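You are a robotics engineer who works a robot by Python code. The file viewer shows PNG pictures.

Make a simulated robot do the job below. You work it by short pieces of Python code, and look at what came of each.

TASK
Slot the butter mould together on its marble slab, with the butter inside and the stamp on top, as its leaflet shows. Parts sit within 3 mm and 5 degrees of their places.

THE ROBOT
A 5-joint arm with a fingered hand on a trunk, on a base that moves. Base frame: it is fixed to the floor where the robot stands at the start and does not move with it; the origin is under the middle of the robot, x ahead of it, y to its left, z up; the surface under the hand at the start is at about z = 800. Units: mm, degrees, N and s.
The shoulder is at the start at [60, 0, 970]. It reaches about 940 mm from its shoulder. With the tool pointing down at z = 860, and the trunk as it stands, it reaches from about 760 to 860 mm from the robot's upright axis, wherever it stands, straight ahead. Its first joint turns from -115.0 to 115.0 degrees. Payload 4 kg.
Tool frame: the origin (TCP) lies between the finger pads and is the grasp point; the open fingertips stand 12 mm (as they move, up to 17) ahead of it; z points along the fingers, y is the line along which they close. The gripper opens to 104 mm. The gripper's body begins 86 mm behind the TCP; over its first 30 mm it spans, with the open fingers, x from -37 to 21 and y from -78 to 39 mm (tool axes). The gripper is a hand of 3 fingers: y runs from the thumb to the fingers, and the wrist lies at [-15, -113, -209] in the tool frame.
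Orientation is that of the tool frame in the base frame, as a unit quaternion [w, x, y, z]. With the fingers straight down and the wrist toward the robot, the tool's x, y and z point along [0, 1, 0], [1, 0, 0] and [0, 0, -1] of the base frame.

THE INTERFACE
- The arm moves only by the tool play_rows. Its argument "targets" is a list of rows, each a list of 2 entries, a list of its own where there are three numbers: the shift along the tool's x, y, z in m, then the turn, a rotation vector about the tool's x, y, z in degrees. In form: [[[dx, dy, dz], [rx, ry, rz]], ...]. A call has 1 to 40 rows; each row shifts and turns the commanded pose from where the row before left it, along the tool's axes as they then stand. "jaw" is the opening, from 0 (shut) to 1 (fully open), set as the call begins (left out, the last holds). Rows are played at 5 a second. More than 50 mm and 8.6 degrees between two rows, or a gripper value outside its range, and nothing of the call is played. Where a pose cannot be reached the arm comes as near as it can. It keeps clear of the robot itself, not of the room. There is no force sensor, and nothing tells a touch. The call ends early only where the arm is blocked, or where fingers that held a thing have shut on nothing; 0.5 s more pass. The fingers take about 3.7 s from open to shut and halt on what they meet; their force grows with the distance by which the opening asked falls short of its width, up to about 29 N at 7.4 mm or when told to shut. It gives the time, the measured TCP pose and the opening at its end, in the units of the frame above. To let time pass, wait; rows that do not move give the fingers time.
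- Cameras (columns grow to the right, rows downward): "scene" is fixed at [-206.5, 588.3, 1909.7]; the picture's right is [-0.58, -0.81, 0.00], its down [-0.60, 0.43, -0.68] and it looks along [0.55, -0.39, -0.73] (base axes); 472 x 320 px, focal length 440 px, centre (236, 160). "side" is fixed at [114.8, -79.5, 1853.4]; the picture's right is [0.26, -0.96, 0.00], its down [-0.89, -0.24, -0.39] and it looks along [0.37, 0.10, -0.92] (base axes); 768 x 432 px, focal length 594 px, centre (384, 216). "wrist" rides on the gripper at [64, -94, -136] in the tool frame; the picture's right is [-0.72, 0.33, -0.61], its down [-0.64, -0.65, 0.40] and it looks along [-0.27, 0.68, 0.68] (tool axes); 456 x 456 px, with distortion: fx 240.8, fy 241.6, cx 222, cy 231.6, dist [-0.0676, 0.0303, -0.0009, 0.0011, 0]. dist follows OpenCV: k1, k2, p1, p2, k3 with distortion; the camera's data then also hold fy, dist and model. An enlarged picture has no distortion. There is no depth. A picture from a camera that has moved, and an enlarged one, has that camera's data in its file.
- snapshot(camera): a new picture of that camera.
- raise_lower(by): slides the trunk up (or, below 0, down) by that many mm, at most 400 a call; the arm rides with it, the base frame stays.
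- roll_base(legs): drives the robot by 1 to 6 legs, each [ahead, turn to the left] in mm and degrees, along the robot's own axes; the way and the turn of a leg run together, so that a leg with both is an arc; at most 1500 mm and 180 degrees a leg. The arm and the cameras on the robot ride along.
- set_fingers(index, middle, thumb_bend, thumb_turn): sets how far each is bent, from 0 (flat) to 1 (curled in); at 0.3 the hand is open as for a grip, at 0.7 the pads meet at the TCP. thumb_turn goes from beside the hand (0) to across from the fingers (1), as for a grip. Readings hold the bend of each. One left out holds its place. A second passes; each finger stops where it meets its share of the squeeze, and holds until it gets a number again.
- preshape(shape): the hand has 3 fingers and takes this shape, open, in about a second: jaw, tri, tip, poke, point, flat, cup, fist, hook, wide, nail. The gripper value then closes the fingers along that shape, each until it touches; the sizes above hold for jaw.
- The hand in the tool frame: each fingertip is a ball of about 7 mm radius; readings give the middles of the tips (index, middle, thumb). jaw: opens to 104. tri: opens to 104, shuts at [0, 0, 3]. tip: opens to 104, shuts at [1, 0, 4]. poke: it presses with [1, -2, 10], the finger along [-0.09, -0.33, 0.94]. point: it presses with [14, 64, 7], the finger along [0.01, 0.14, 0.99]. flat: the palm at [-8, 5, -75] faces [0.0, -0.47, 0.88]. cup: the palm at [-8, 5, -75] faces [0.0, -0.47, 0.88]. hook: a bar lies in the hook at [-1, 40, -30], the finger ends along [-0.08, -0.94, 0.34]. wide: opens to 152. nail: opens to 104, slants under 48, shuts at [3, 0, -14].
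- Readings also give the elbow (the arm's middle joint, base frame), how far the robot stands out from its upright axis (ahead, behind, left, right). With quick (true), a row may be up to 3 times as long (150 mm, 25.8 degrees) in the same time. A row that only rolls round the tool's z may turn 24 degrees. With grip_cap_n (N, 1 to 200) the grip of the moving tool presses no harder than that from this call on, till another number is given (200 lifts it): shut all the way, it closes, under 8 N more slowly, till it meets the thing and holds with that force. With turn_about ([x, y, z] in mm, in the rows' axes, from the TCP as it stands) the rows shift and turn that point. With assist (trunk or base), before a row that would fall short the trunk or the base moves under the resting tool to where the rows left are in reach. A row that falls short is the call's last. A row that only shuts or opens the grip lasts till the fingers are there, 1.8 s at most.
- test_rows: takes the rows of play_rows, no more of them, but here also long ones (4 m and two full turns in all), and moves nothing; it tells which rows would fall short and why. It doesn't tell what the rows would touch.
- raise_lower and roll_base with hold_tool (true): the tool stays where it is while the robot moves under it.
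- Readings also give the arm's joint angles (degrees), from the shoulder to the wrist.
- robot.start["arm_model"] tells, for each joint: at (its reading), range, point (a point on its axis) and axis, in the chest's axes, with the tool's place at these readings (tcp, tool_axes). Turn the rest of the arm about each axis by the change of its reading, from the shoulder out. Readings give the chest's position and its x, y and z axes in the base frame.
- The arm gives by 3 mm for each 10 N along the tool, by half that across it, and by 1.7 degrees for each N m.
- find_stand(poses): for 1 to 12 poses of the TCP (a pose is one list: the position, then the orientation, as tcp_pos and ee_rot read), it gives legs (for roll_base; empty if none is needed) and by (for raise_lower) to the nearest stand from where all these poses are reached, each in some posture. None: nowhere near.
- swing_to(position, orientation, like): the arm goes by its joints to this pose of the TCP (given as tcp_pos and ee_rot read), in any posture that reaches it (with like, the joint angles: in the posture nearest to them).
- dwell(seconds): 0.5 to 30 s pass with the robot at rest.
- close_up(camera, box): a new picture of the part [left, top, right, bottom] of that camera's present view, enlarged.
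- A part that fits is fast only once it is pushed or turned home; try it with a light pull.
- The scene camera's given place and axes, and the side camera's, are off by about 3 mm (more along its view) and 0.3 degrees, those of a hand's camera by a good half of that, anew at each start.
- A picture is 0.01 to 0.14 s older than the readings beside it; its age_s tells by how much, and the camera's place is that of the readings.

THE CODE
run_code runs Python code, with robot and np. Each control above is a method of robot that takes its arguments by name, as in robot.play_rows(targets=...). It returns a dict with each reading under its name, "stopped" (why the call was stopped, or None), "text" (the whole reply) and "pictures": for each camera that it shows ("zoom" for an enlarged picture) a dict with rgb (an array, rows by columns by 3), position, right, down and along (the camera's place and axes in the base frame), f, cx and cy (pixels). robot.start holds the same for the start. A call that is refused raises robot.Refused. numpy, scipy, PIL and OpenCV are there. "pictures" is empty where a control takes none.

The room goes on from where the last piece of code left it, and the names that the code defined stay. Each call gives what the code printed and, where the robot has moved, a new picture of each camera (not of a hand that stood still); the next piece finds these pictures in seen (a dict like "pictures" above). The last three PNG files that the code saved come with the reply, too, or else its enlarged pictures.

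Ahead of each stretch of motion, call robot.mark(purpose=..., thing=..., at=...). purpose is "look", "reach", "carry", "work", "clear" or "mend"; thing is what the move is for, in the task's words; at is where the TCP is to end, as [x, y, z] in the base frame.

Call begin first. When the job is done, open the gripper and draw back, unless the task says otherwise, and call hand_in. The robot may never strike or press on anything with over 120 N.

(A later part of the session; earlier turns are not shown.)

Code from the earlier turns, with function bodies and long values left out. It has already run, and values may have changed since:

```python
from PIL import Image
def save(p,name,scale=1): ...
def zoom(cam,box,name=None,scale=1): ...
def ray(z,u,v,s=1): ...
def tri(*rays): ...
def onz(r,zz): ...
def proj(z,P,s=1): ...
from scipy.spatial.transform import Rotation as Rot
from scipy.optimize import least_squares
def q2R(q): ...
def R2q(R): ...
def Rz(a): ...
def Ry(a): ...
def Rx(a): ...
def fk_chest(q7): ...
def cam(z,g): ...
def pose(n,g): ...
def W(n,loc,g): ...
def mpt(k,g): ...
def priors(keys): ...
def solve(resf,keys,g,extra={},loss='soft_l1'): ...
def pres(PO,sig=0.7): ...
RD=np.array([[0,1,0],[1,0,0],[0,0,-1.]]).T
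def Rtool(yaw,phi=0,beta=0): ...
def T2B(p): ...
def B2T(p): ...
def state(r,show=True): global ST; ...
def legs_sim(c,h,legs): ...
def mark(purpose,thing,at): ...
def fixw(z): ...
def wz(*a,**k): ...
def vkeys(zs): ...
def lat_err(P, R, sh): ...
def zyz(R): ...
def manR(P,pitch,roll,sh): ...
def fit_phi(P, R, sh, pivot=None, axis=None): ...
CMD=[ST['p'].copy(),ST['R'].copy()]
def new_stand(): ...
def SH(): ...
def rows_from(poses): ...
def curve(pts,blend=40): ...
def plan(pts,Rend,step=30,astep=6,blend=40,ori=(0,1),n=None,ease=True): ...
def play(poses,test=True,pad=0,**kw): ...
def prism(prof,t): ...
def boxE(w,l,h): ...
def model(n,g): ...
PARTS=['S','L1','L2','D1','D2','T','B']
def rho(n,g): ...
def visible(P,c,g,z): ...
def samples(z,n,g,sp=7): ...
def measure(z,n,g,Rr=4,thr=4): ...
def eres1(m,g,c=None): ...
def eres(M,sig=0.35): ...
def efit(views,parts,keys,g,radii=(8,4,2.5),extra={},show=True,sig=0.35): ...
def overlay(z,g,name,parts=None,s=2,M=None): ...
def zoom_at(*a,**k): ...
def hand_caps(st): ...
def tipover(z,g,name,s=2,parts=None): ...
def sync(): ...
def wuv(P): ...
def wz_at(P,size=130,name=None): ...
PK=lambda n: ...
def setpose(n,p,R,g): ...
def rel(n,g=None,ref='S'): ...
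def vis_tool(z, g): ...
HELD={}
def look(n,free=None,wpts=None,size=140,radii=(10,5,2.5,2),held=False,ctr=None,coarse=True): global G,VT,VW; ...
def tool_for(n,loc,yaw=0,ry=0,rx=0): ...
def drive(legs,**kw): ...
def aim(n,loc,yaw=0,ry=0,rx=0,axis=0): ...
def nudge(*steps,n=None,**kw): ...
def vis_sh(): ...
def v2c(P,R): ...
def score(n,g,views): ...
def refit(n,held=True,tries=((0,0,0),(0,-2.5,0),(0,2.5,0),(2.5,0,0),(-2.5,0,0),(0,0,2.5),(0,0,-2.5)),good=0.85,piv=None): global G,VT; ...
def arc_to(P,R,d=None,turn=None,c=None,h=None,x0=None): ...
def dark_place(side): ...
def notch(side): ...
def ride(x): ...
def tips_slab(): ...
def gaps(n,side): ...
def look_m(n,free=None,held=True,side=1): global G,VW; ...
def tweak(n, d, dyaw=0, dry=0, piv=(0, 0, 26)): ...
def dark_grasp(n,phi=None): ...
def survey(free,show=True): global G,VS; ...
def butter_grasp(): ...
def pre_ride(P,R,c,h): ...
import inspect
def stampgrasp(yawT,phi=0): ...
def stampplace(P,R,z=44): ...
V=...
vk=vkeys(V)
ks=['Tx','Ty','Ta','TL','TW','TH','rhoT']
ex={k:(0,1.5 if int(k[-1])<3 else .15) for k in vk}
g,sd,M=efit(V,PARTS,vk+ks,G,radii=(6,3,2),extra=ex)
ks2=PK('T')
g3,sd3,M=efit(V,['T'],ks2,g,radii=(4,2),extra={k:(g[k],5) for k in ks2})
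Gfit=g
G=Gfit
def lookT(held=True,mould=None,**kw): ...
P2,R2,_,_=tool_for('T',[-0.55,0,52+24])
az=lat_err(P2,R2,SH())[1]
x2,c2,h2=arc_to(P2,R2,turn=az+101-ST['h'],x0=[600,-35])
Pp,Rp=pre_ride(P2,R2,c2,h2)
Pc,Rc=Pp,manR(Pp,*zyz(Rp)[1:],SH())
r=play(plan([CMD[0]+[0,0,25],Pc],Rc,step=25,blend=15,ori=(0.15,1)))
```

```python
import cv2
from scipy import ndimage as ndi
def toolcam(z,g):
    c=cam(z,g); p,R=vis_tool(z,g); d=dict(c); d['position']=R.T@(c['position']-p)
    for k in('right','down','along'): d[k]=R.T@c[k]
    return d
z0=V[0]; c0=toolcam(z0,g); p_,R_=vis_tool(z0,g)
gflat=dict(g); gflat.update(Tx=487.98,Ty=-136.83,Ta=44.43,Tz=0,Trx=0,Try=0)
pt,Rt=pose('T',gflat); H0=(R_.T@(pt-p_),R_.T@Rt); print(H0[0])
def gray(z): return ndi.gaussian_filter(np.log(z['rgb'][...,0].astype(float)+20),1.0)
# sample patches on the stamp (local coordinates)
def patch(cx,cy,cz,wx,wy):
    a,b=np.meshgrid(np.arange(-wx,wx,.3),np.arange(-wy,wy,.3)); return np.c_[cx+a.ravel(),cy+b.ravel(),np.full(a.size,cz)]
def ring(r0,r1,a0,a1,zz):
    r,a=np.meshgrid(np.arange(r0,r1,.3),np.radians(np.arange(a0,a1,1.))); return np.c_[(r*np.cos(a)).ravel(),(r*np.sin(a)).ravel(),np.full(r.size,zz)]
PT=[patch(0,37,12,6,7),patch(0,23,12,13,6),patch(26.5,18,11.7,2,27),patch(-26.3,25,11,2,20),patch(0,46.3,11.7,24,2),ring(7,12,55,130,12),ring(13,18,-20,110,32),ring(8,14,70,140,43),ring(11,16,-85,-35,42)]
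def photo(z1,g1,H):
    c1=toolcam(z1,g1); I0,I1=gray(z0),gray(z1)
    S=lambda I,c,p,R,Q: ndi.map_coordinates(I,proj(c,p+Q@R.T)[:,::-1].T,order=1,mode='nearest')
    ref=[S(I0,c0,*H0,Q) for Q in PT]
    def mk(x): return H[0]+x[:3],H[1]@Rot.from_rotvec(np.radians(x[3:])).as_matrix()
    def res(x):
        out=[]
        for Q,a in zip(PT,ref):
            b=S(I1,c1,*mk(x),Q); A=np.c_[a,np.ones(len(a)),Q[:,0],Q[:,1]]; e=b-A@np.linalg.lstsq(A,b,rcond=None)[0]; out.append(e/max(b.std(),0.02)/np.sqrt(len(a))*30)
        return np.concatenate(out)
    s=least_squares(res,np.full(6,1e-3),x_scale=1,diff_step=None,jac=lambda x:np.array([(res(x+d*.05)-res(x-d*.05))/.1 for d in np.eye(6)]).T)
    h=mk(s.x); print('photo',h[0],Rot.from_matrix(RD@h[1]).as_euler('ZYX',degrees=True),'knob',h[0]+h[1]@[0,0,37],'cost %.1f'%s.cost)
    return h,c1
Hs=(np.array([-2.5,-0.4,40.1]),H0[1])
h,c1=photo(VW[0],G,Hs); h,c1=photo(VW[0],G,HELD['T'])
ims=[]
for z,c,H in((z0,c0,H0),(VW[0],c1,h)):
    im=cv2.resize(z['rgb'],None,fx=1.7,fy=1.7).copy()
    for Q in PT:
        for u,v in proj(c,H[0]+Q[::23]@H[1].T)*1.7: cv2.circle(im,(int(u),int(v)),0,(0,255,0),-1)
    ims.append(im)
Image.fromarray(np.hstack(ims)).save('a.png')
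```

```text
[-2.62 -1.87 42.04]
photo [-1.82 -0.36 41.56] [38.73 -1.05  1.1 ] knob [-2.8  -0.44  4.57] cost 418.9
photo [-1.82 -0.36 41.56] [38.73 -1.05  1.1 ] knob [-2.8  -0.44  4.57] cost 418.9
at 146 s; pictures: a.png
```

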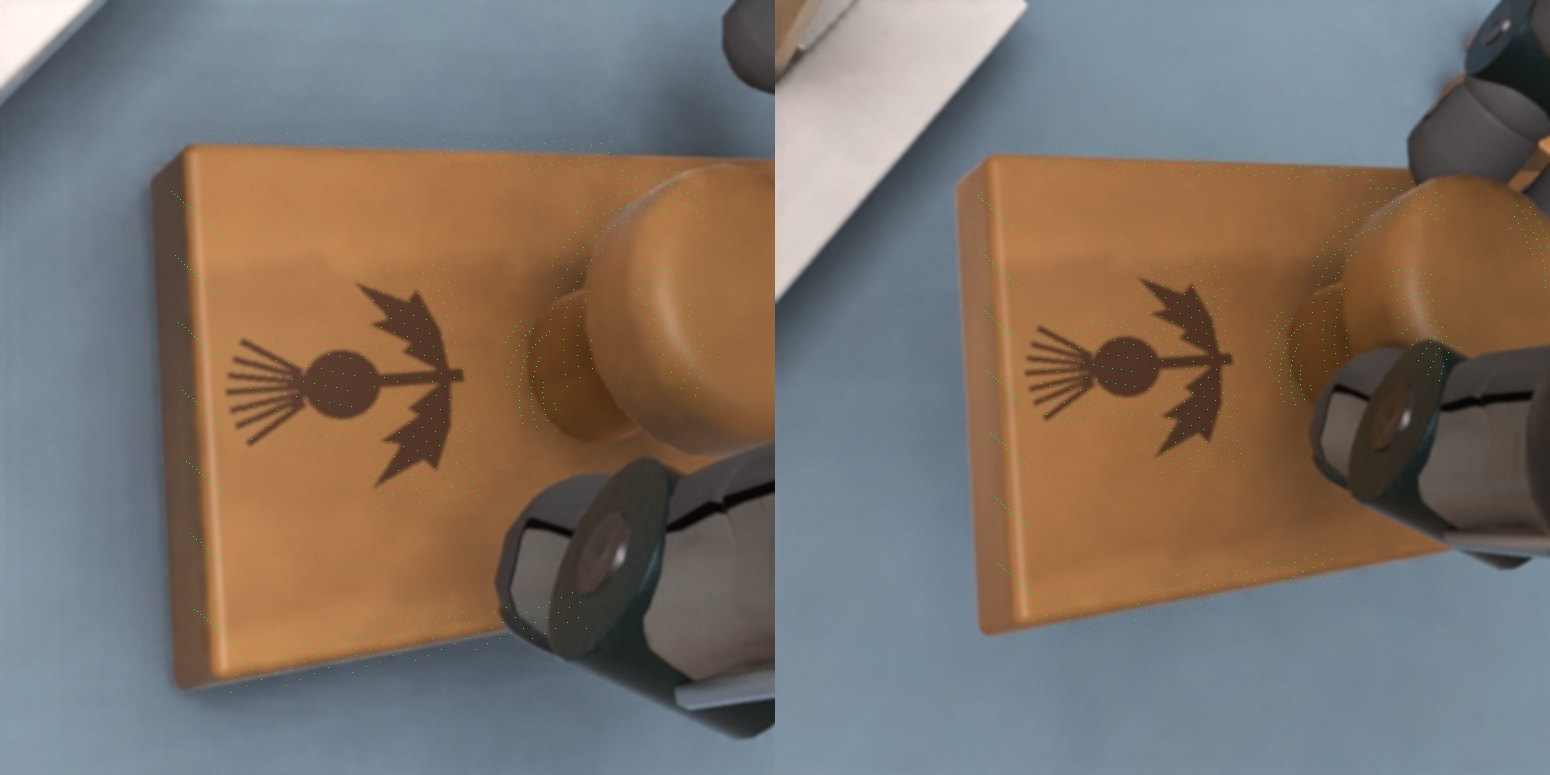

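```python
PT=[patch(0,37,12,6,7),patch(0,23,12,13,6),patch(26.5,18,11.7,2,27),patch(-26.3,29,11,2,15),ring(7,12,55,115,12),ring(13,18,15,100,32)]
h,c1=photo(VW[0],G,HELD['T'])
he=HELD['T']; HELD['T']=((h[0]+he[0])/2,Rot.from_matrix([h[1],he[1]]).mean().as_matrix())
P2,R2,_,_=tool_for('T',[-0.55,0,52+4]); az=lat_err(P2,R2,SH())[1]; print(zyz(R2))
for j in (100,101,102,103):
    x2,c2,h2=arc_to(P2,R2,turn=az+j-ST['h'],x0=[600,-35]); ride(x2)
print(B2T(P2))
```

```text
photo [-1.67 -0.93 40.47] [38.89  0.21  1.  ] knob [-2.08 -0.42  3.48] cost 181.1
[-36.72 142.37  -1.2 ]
leg [590.76 -43.33] baseT [ 13.05 312.99] headT 60.4 j1 100.0 d 452 clearance 65 umin -89 e -0.0
[ 496.29 -153.67  951.  ] [ 486.45 -123.2   951.  ] [481.31 -91.6  951.  ] [480.99 -59.59 951.  ] [485.5  -27.89 951.  ] [494.73   2.77 951.  ] 
leg [593.56 -42.33] baseT [  8.5  317.01] headT 61.4 j1 101.0 d 459 clearance 70 umin -90 e -0.0
[ 496.29 -153.67  951.  ] [ 486.09 -120.68  951.  ] [480.84 -86.55 951.  ] [480.69 -52.02 951.  ] [485.61 -17.85 951.  ] [495.52  15.23 951.  ] 
leg [596.47 -41.33] baseT [  3.9 321.1] headT 62.4 j1 102.0 d 466 clearance 74 umin -91 e 0.0
[ 496.29 -153.67  951.  ] [ 485.71 -118.14  951.  ] [480.34 -81.46 951.  ] [480.3  -44.39 951.  ] [485.6  -7.7 951. ] [496.11  27.85 951.  ] 
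leg [599.5  -40.33] baseT [ -0.76 325.25] headT 63.4 j1 103.0 d 474 clearance 79 umin -91 e 0.0
[ 496.29 -153.67  951.  ] [ 485.32 -115.58  951.  ] [479.8  -76.32 951.  ] [479.84 -36.68 951.  ] [485.44   2.56 951.  ] [496.5   40.63 951.  ] 
[488.86  13.94 930.93]
at 146 s; pictures: none, as the robot has not moved
```

```python
x2,c2,h2=arc_to(P2,R2,turn=az+101-ST['h'],x0=[600,-35])
mark('carry','stamp',tool_for('T',[-0.55,0,44])[0])
r=drive([x2])
lookT(mould=[W('S',[-20,55,35],G)],ctr=W('S',[0,0,65],G))
h,c1=photo(VW[0],G,HELD['T'])
P,R=aim('T',[-0.55,0,55]); print(B2T(P-CMD[0]))
```

```text
leg [593.56 -42.33] baseT [  8.5  317.01] headT 61.4 j1 101.0 d 459 clearance 70 umin -90 e -0.0
t 149.8 stopped: None | tcpT [495.3  16.7 950.6] yaw/pitch/roll T [-42.7    1.34   2.27] grip 22.6 q [100.8, 16.8, 0.0, 99.4, 0.0, 28.1, 4.0]
   baseT [  9.25 318.32 970.5 ] headT 61.30 shT [ 38.06 370.95 970.5 ] | chest [  6.41 316.99 969.6 ] odo [-8.5, 316.2, 64.1] tips [[5.7, 17.0, 3.9], [-10.7, 17.1, 4.3], [1.1, -20.7, 2.7]]
   landed off T [0.27 1.37 0.  ] head -0.05
edge pts 2059 median px 0.27 out 0.13
vision-reading T [ 0.   -1.27 -0.84] [ 0.01 -0.21  0.2 ]
T rel slab [ 5.7   4.45 75.76] [-6.15 -0.27  2.43] sd [0.02 0.02 0.05 0.03 0.07 0.09]
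in hand [-1.93 -1.58 39.51] [36.5   0.21 -0.23]
photo [-1.48 -3.56 39.31] [35.52  1.66  2.79] knob [-2.33 -1.64  2.36] cost 592.3
   forced turn about part axis 0 -3.13
[ -5.92  -0.41 -20.84]
at 150 s; pictures: scene, wrist, side, a.png, b.png, c.png
```

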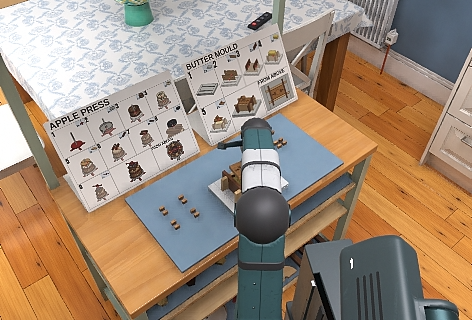

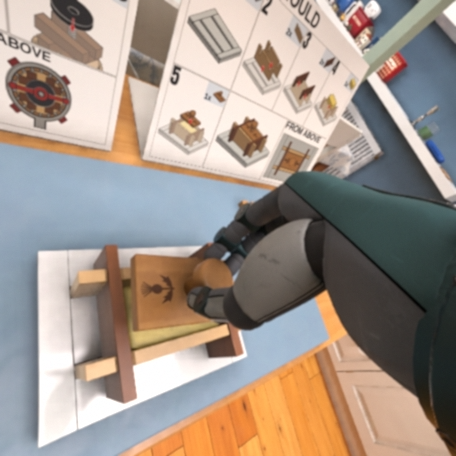

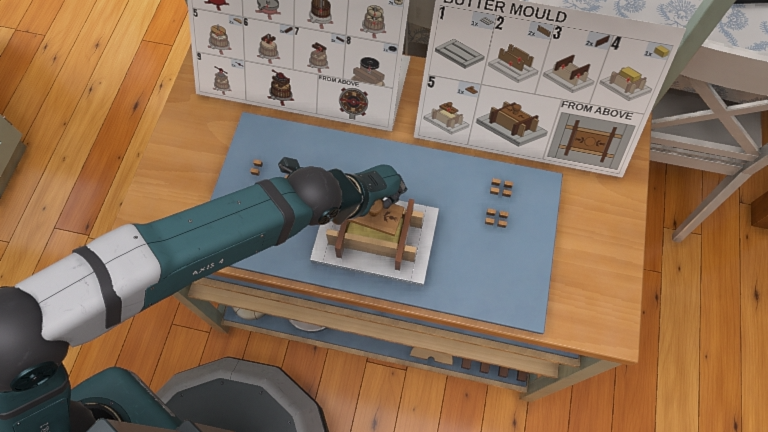

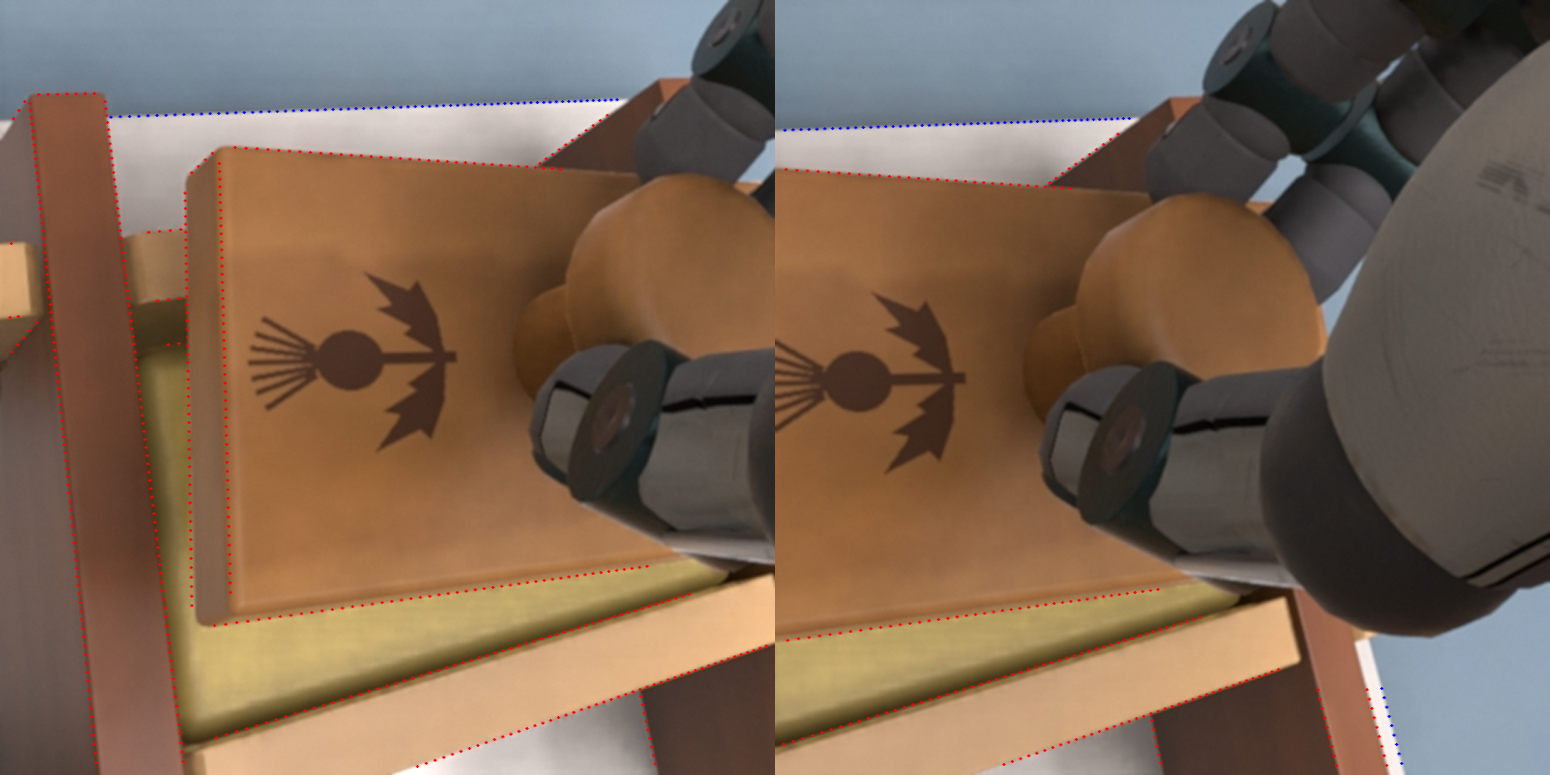

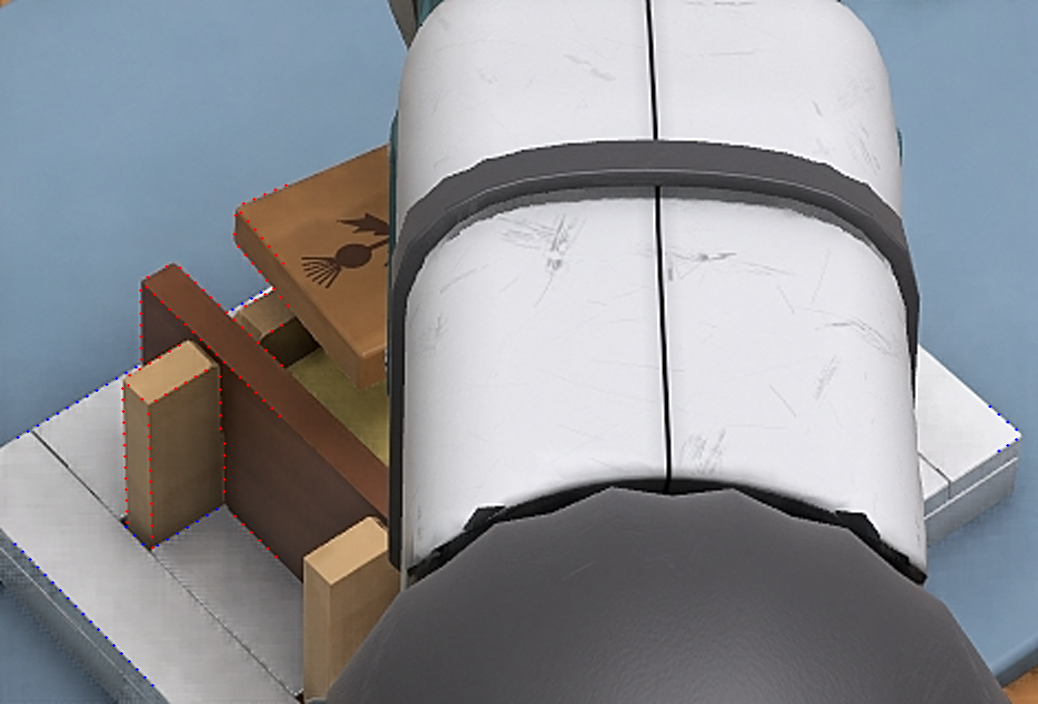

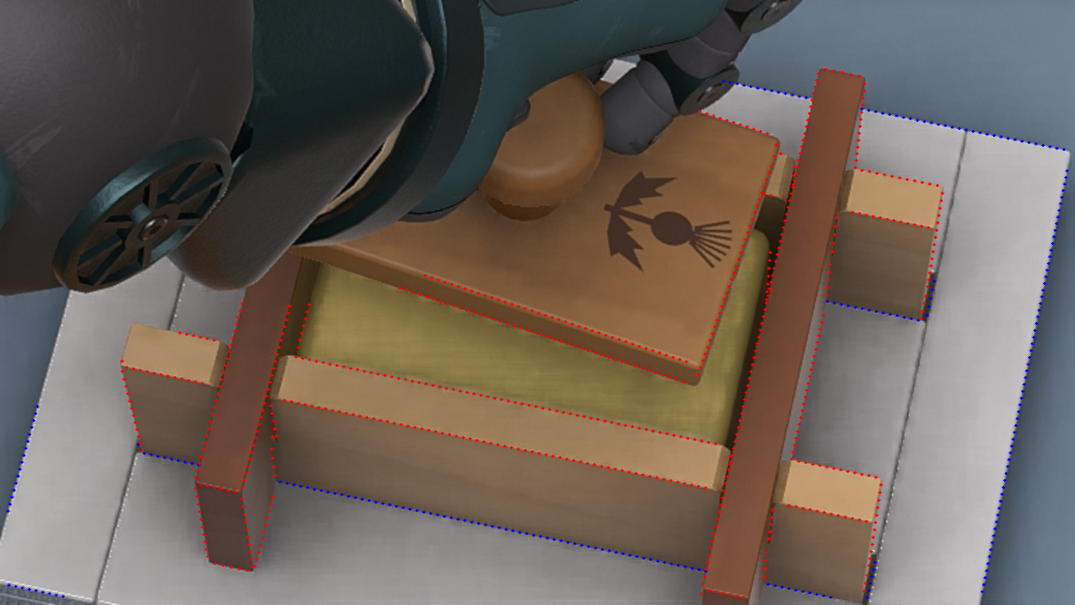

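```python
print(score('T',G,VW))
refit('T',good=0.97,piv=[0,0,10],tries=((0,0,0),(-1,0,0),(-1,1,0),(-1,-1,0),(-1,0,1),(-1,0,-1),(-2,0,0)))
P,R=aim('T',[-0.55,0,55]); print(B2T(P-CMD[0]))
P2,R2,_,_=tool_for('T',[-0.55,0,50]); print(lat_err(P2,R2,vis_sh()))
```

```text
0.6705105974773582
score 0.67 T rel slab [ 5.7   4.45 75.76] [-6.15 -0.27  2.43] in hand [-1.93 -1.58 39.51] [36.5   0.21 -0.23]
   forced turn about part axis 0 -3.13
[ -5.92  -0.41 -20.84]
(-36.06103064696017, np.float64(-33.02592882025475), 461.2663967923913)
at 150 s; pictures: a.png, b.png, c.png
```

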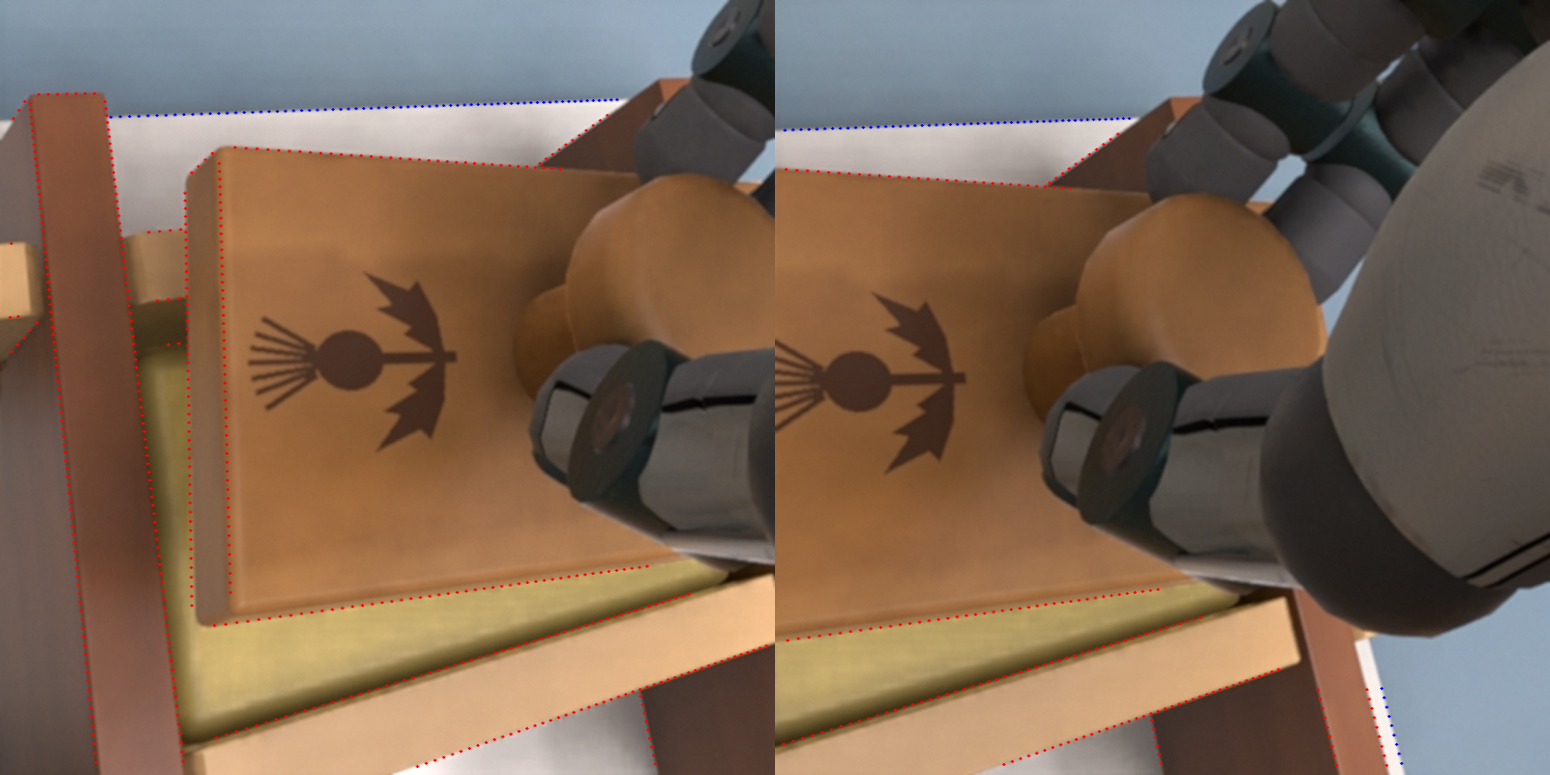

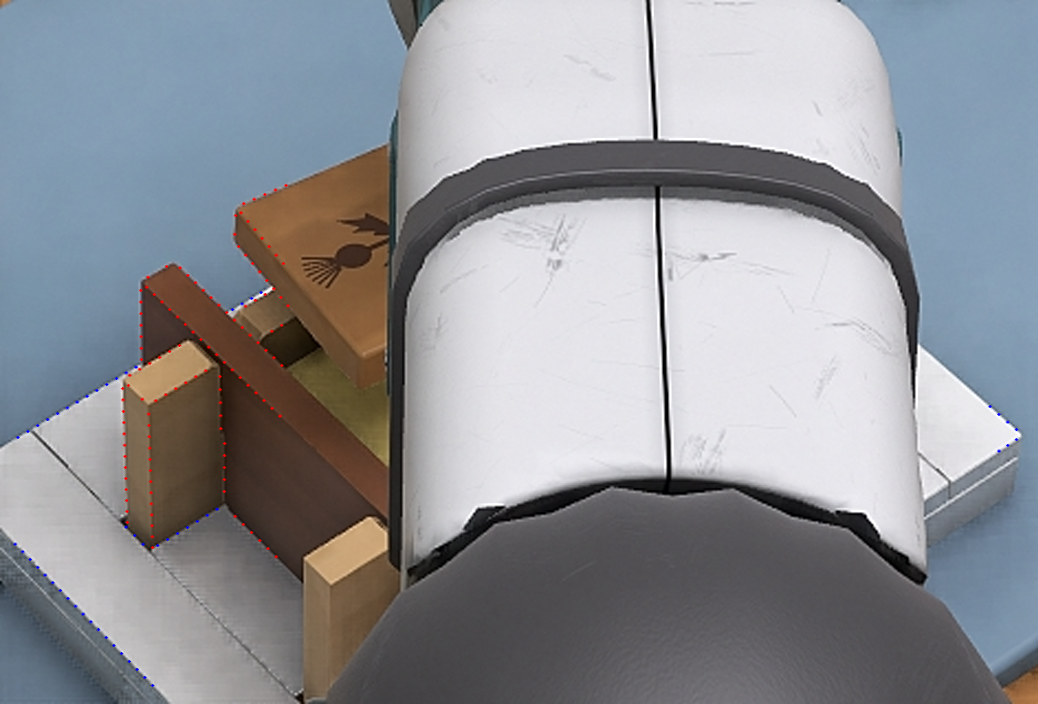

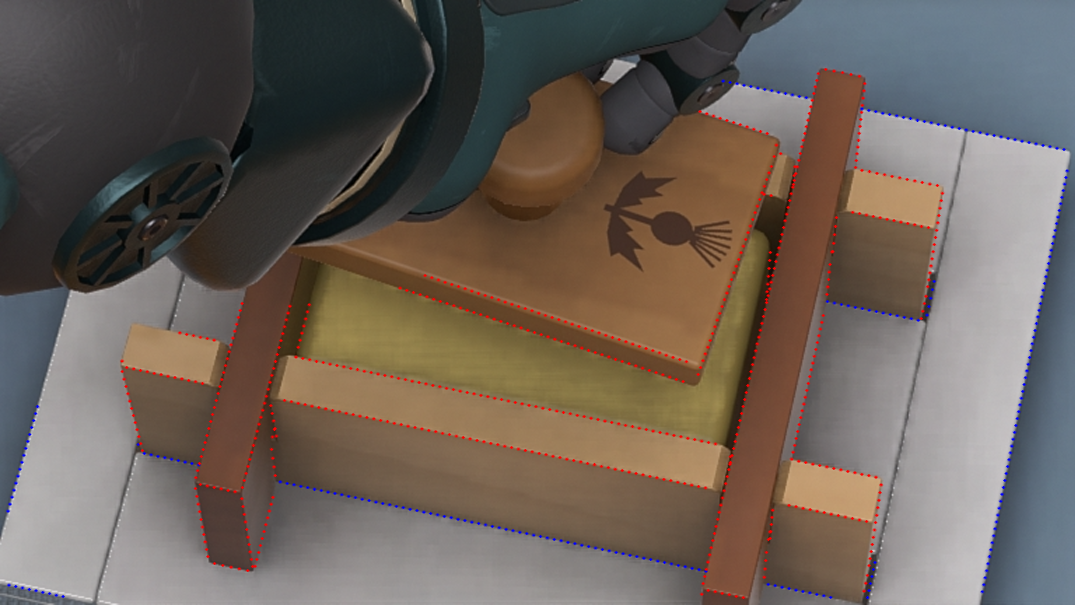

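```python
ks=PK('T')+['TL','TW','TH']; vk=vkeys(VW)
ex={k:(0,1.5 if int(k[-1])<3 else .15) for k in vk}; ex.update({k:(G[k],3) for k in ks})
g4,sd,M=efit(VW,PARTS,vk+ks,G,radii=(6,4,3),extra=ex,sig=.8); print(rel('T',g4),[round(float(g4[k]),2) for k in('TL','TW','TH')],score('T',g4,VW))
Image.fromarray(np.hstack([overlay(z,g4,None,s=1.7) for z in (VW[0],VW[2])])).save('a.png')
overlay(VW[4],g4,'c.png',s=2)
```

```text
edge pts 2147 median px 0.32 out 0.13
(array([ 6.06,  3.84, 74.41]), array([-6.31,  1.93,  2.09])) [93.37, 54.2, 11.48] 0.66557630607609
at 150 s; pictures: a.png, c.png
```

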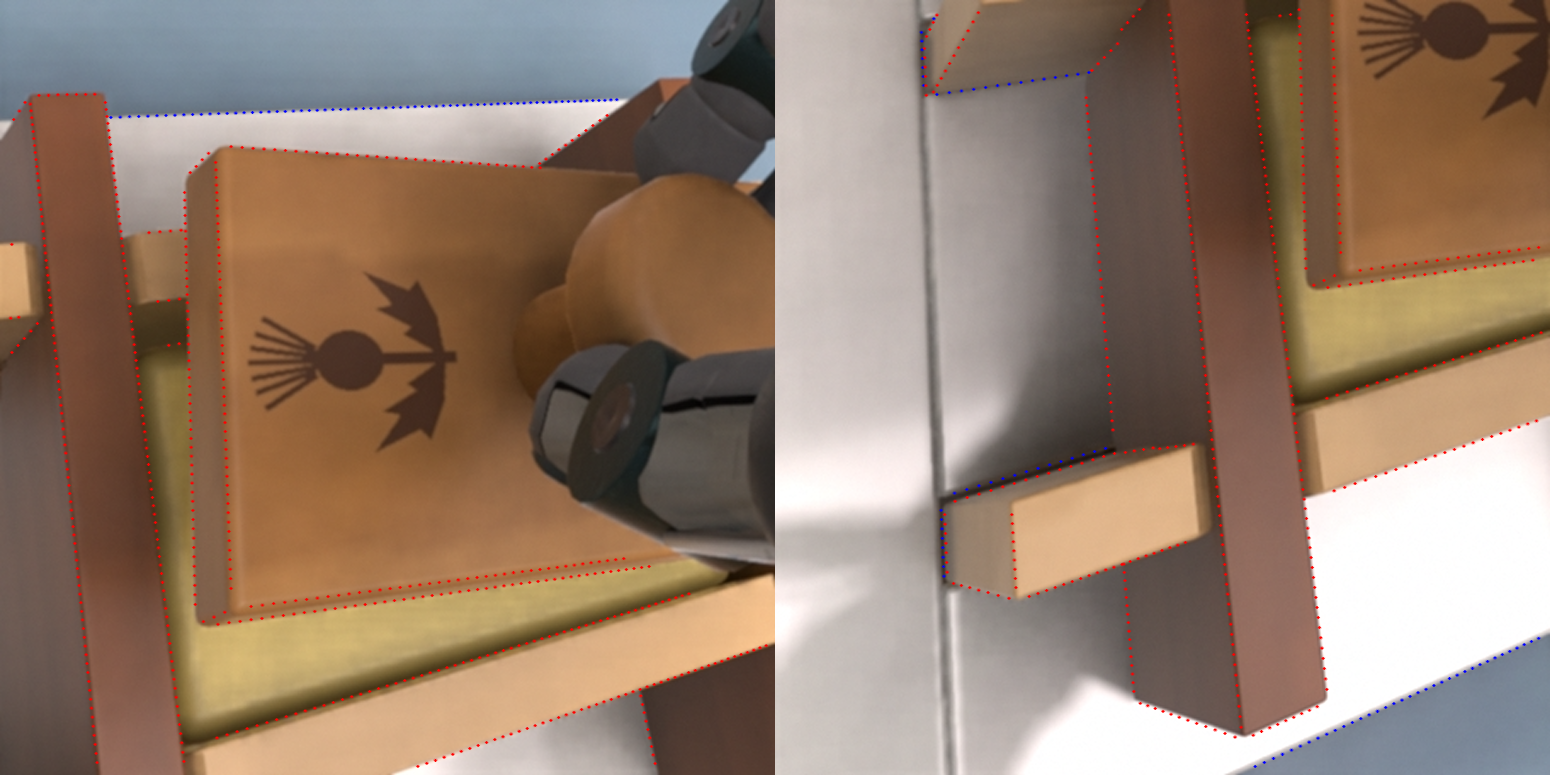

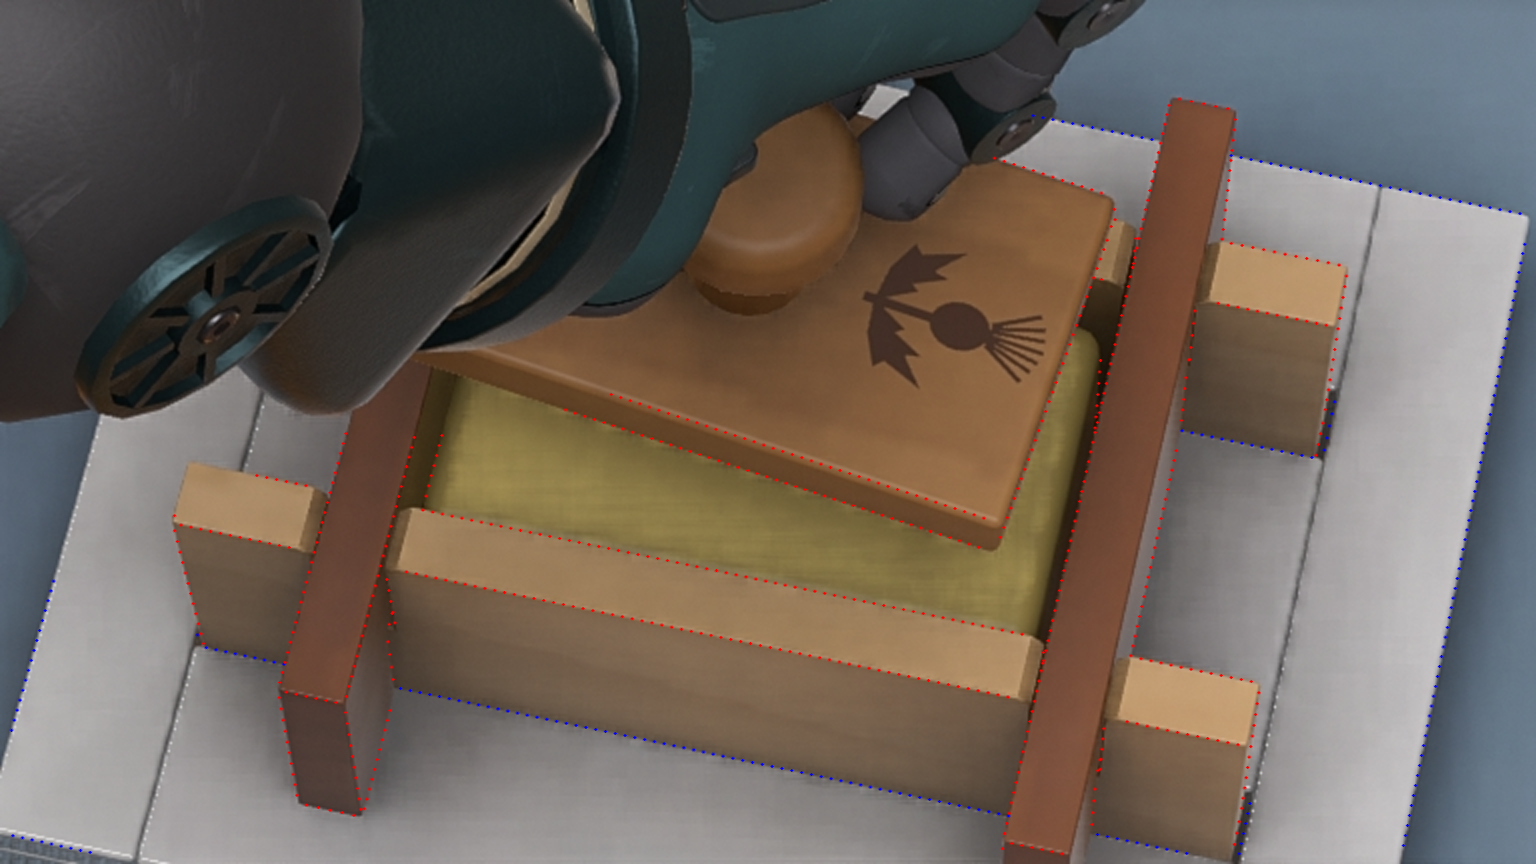

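```python
src=inspect.getsource(samples).replace("if n=='B' or min","if n in 'BT' or min"); exec(src)
for dims in [(94,54,12,1.5),(94,54,12,2.0),(93.7,53.6,12,1.2),(93,53,12,1.0)]:
    d=dict(zip(['TL','TW','TH','rhoT'],dims)); print(dims)
    ga=dict(gflat); ga.update(d); ks=PK('T')
    ga,sd,M=efit(V,['T'],ks,ga,radii=(6,4,3),extra={k:(ga[k],3) for k in ks},sig=.6); print('   flat',*rel('T',ga))
    gb=dict(g4); gb.update(d)
    gb,sd,M=efit(VW,['T'],ks,gb,radii=(6,4,3),extra={k:(gb[k],3) for k in ks},sig=.6); print('   held',*rel('T',gb),np.array([sd[k] for k in ks]))
```

```text
(94, 54, 12, 1.5)
edge pts 195 median px 0.09 out 0.01
   flat [  -7.32 -174.38  -21.95] [41.35 -0.31 -0.04]
edge pts 299 median px 0.18 out 0.02
   held [ 6.11  4.09 74.42] [-5.9   0.48  3.57] [0.03 0.04 0.08 0.04 0.14 0.17]
(94, 54, 12, 2.0)
edge pts 189 median px 0.10 out 0.01
   flat [  -7.52 -174.21  -21.43] [41.31 -0.22 -0.28]
edge pts 293 median px 0.17 out 0.02
   held [ 6.16  4.21 74.55] [-5.94 -0.37  3.57] [0.03 0.04 0.08 0.04 0.15 0.17]
(93.7, 53.6, 12, 1.2)
edge pts 192 median px 0.10 out 0.01
   flat [  -7.73 -174.33  -20.85] [41.22  0.24 -0.53]
edge pts 301 median px 0.17 out 0.02
   held [ 5.96  4.14 74.9 ] [-5.98 -0.02  3.26] [0.03 0.04 0.08 0.04 0.14 0.17]
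(93, 53, 12, 1.0)
edge pts 190 median px 0.11 out 0.03
   flat [  -7.98 -173.95  -20.35] [41.19  0.34 -0.63]
edge pts 300 median px 0.46 out 0.15
   held [ 5.72  4.84 76.03] [-6.01 -0.78  3.59] [0.03 0.07 0.1  0.05 0.2  0.25]
at 150 s; pictures: none, as the robot has not moved
```

```python
G=dict(g4); G.update(TL=94,TW=54,TH=12,rhoT=1.8)
ks=PK('T'); vk=vkeys(VW); ex={k:(0,1.5 if int(k[-1])<3 else .15) for k in vk}; ex.update({k:(G[k],3) for k in ks})
G,sd,M=efit(VW,PARTS,vk+ks,G,radii=(5,3,2),extra=ex); VT=vis_tool(VW[0],G); ST['vt']=VT
p,R=pose('T',G); HELD['T']=(VT[1].T@(p-VT[0]),VT[1].T@R); print(*rel('T'),HELD['T'][0],Rot.from_matrix(RD@HELD['T'][1]).as_euler('ZYX',degrees=True))
def aimT(loc,yaw=0):
    P,R,pp,Rp=tool_for('T',loc,yaw); ax=R[:,1].copy(); ax[2]=0; ax/=np.linalg.norm(ax)
    P,R,a=fit_phi(P,R,vis_sh(),pp,ax); print('   forced lean %.2f'%a); return (*v2c(P,R),a)
P,R,a=aimT([-0.55,0,58],-0.1); print(B2T(P-CMD[0]))
if abs(a)<3:
    r=play(plan([P+[0,0,6],P],R,step=8,blend=5,ori=(0,0.7),n=5))
    lookT(mould=[W('S',[-20,55,35],G)],ctr=W('S',[0,0,55],G)); print(score('T',G,VW))
```

```text
edge pts 1947 median px 0.24 out 0.11
[ 6.16  4.13 74.43] [-5.86  0.02  3.77] [-1.98 -1.01 40.95] [36.78  0.47  1.1 ]
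   forced lean -1.31
[ -6.05  -0.53 -16.52]
t 151.1 stopped: None | tcpT [488.68  16.44 932.7 ] yaw/pitch/roll T [-36.82  -0.57  -1.86] grip 21.2 q [100.7, 16.3, 0.0, 103.5, 0.0, 22.4, -3.1]
   baseT [  8.03 316.57 969.22] headT 61.41 shT [ 36.75 369.25 969.22] | chest [  6.51 316.98 969.6 ] odo [-8.5, 316.2, 64.1] tips [[5.7, 17.0, 3.9], [-10.7, 17.1, 4.3], [1.1, -20.7, 2.7]]
   rows 5 meas-cmd T [-0.57  0.27 -1.38] [0.35 0.18 0.1 ]
edge pts 1879 median px 0.22 out 0.08
vision-reading T [ 0.43 -0.27  0.07] [-0.21 -0.23  0.1 ]
T rel slab [-1.17  1.53 54.44] [ 0.35 -8.78  0.82] sd [0.04 0.03 0.08 0.02 0.14 0.29]
in hand [-1.91 -1.43 43.92] [36.89 -9.22  2.88]
0.5501076740726009
at 151 s; pictures: scene, wrist, side, a.png, b.png, c.png
```

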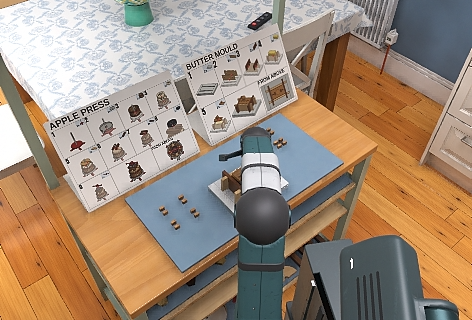

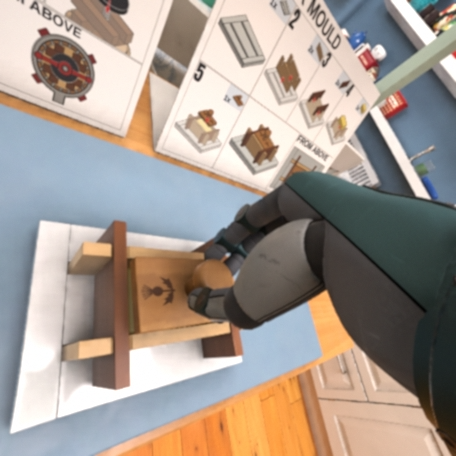

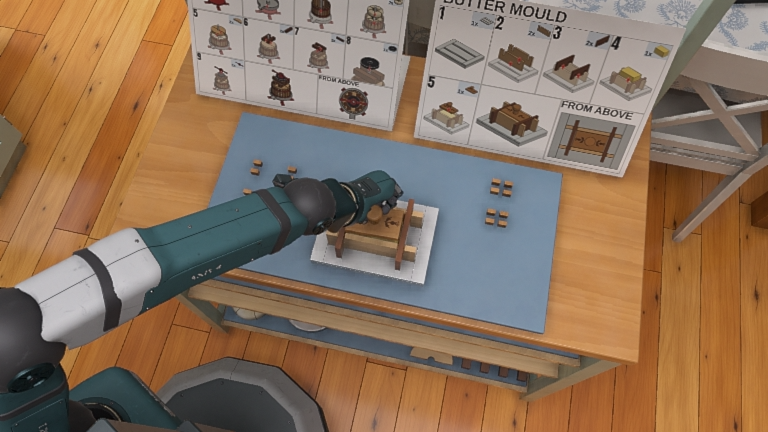

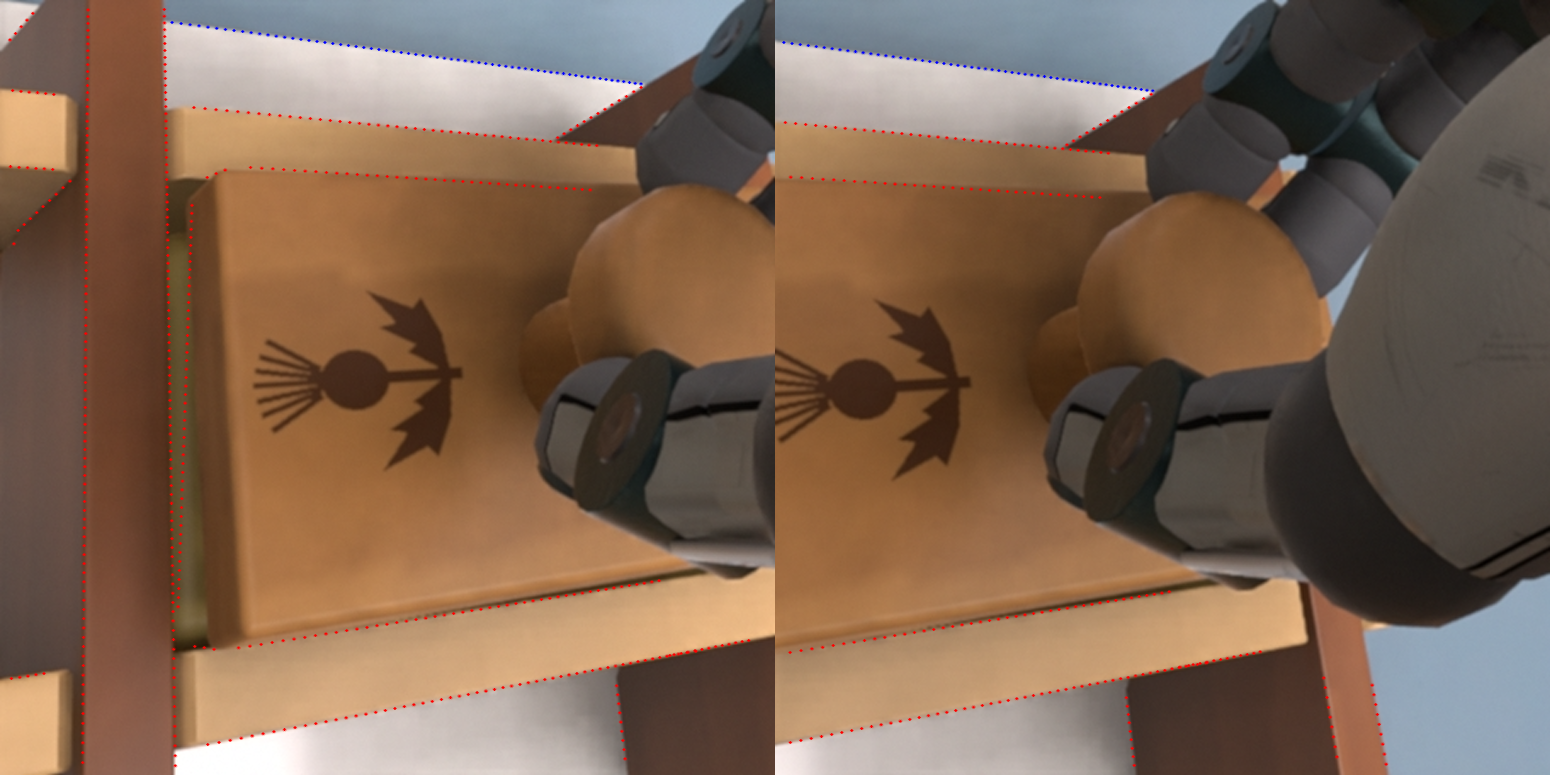

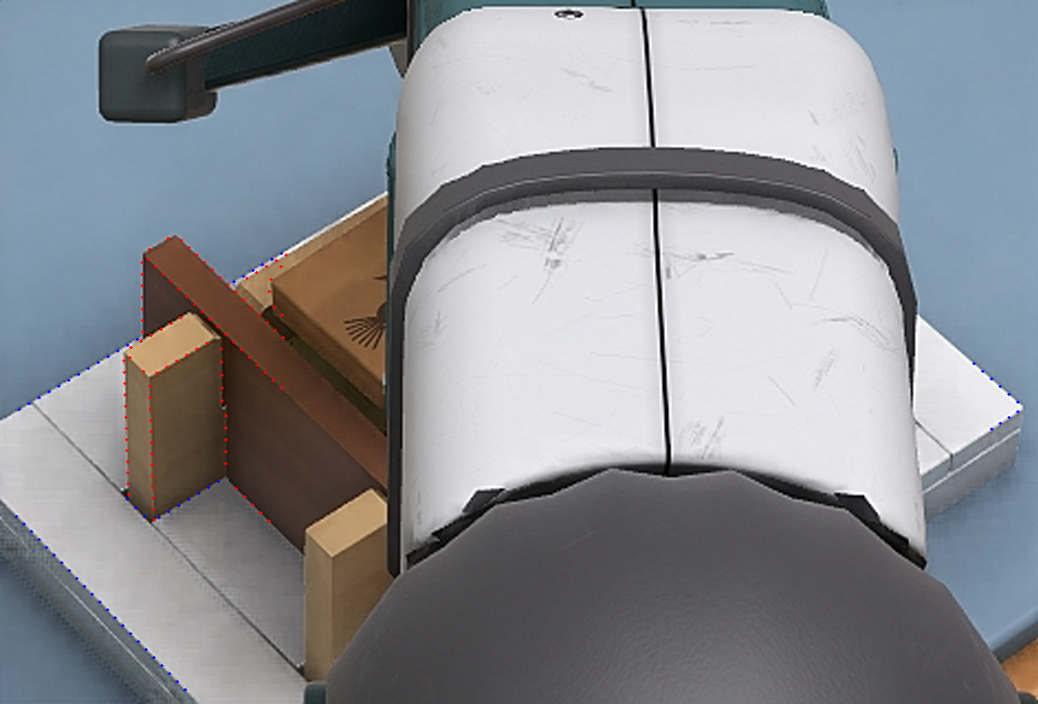

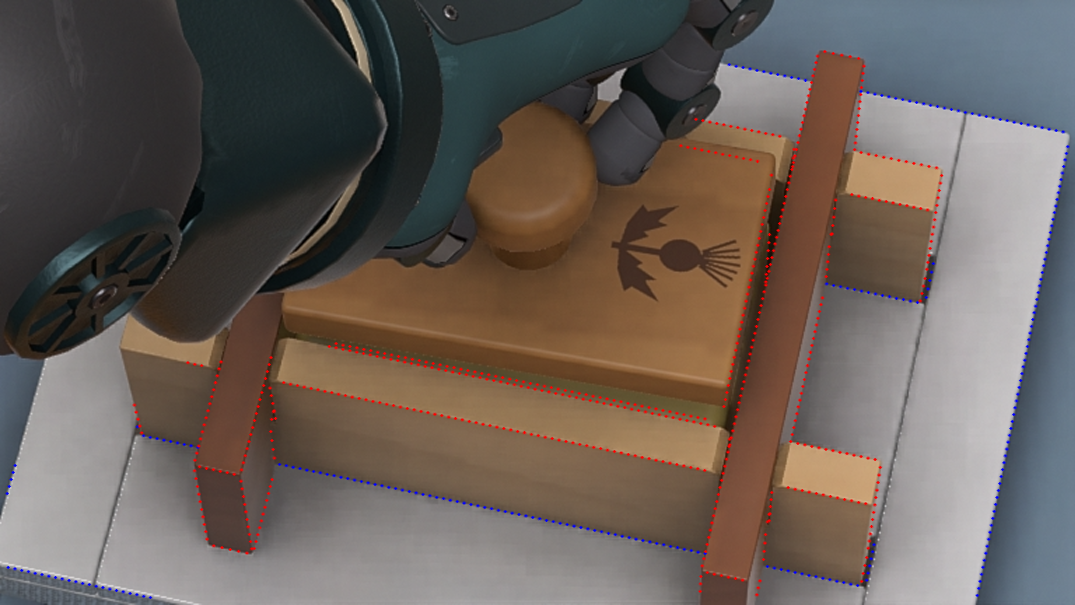

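```python
Hgood=(np.array([-1.98,-1.01,40.95]),RD.T@Rot.from_euler('ZYX',[36.78,0.47,1.1],degrees=True).as_matrix())
def refitT(yaws=(-2,-1,0,1,2,3),show=True):
    global G,VT
    out=[]; ks=PK('T'); vk=vkeys(VW)
    for dy in yaws:
      for dt in ([0,0,0],[0,.6,0]):
        gg=dict(G); setpose('T',VT[0]+VT[1]@(Hgood[0]+dt),VT[1]@Hgood[1]@Rz(dy),gg)
        ex={k:(gg[k],s) for k,s in zip(ks,[1,1,.3,2,.5,.5])}
        gg,sd,M=efit(VW,['T'],ks,gg,radii=(4,3,2),extra=ex,show=False,sig=.7)
        out.append((score('T',gg,VW),gg)); print(dy,'%.2f'%out[-1][0],*rel('T',gg))
    gg=max(out,key=lambda o:o[0])[1]
    ex={k:(0,1.5 if int(k[-1])<3 else .15) for k in vk}; ex.update({k:(gg[k],s) for k,s in zip(ks,[1,1,.2,2,.3,.3])})
    G,sd,M=efit(VW,PARTS,vk+ks,gg,radii=(2.5,2),extra=ex); VT=vis_tool(VW[0],G); ST['vt']=VT
    p,R=pose('T',G); HELD['T']=(VT[1].T@(p-VT[0]),VT[1].T@R); print('BEST',*rel('T'),HELD['T'][0],Rot.from_matrix(RD@HELD['T'][1]).as_euler('ZYX',degrees=True))
    Image.fromarray(np.hstack([overlay(z,G,None,s=1.7) for z in VW[:2]])).save('a.png')
    overlay(VW[3],G,'b.png',s=2.2); overlay(VW[4],G,'c.png',s=1.8)
refitT()
```

```text
-2 0.30 [-0.63  1.08 56.86] [ 0.1  -0.4  -1.25]
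-2 0.25 [-0.5   1.13 56.81] [ 0.04 -0.21 -0.95]
-1 0.31 [-0.61  1.1  56.76] [ 0.23 -0.51 -1.02]
-1 0.33 [-0.26  1.43 56.31] [ 0.76 -1.73  0.53]
0 0.30 [-0.4   1.35 56.54] [ 0.56 -1.4  -0.04]
0 0.40 [-0.05  1.53 55.74] [ 1.13 -2.23  1.42]
1 0.32 [-0.79  1.36 56.56] [ 1.52 -2.34 -0.03]
1 0.49 [-0.17  1.6  56.01] [1.32 0.63 2.69]
2 0.58 [-0.95  0.03 55.21] [ 1.62  0.9  -0.95]
2 0.36 [-0.21  1.2  54.14] [ 2.68 -1.16  3.48]
3 0.57 [-1.92  1.05 57.69] [ 1.54  1.18 -0.83]
3 0.50 [-1.47  0.79 56.6 ] [ 2.11  0.09 -0.01]
edge pts 2005 median px 0.24 out 0.08
BEST [-0.86 -0.13 55.01] [ 1.65  0.71 -1.04] [-3.1  -0.18 43.44] [38.52  0.21  1.  ]
at 151 s; pictures: a.png, b.png, c.png
```

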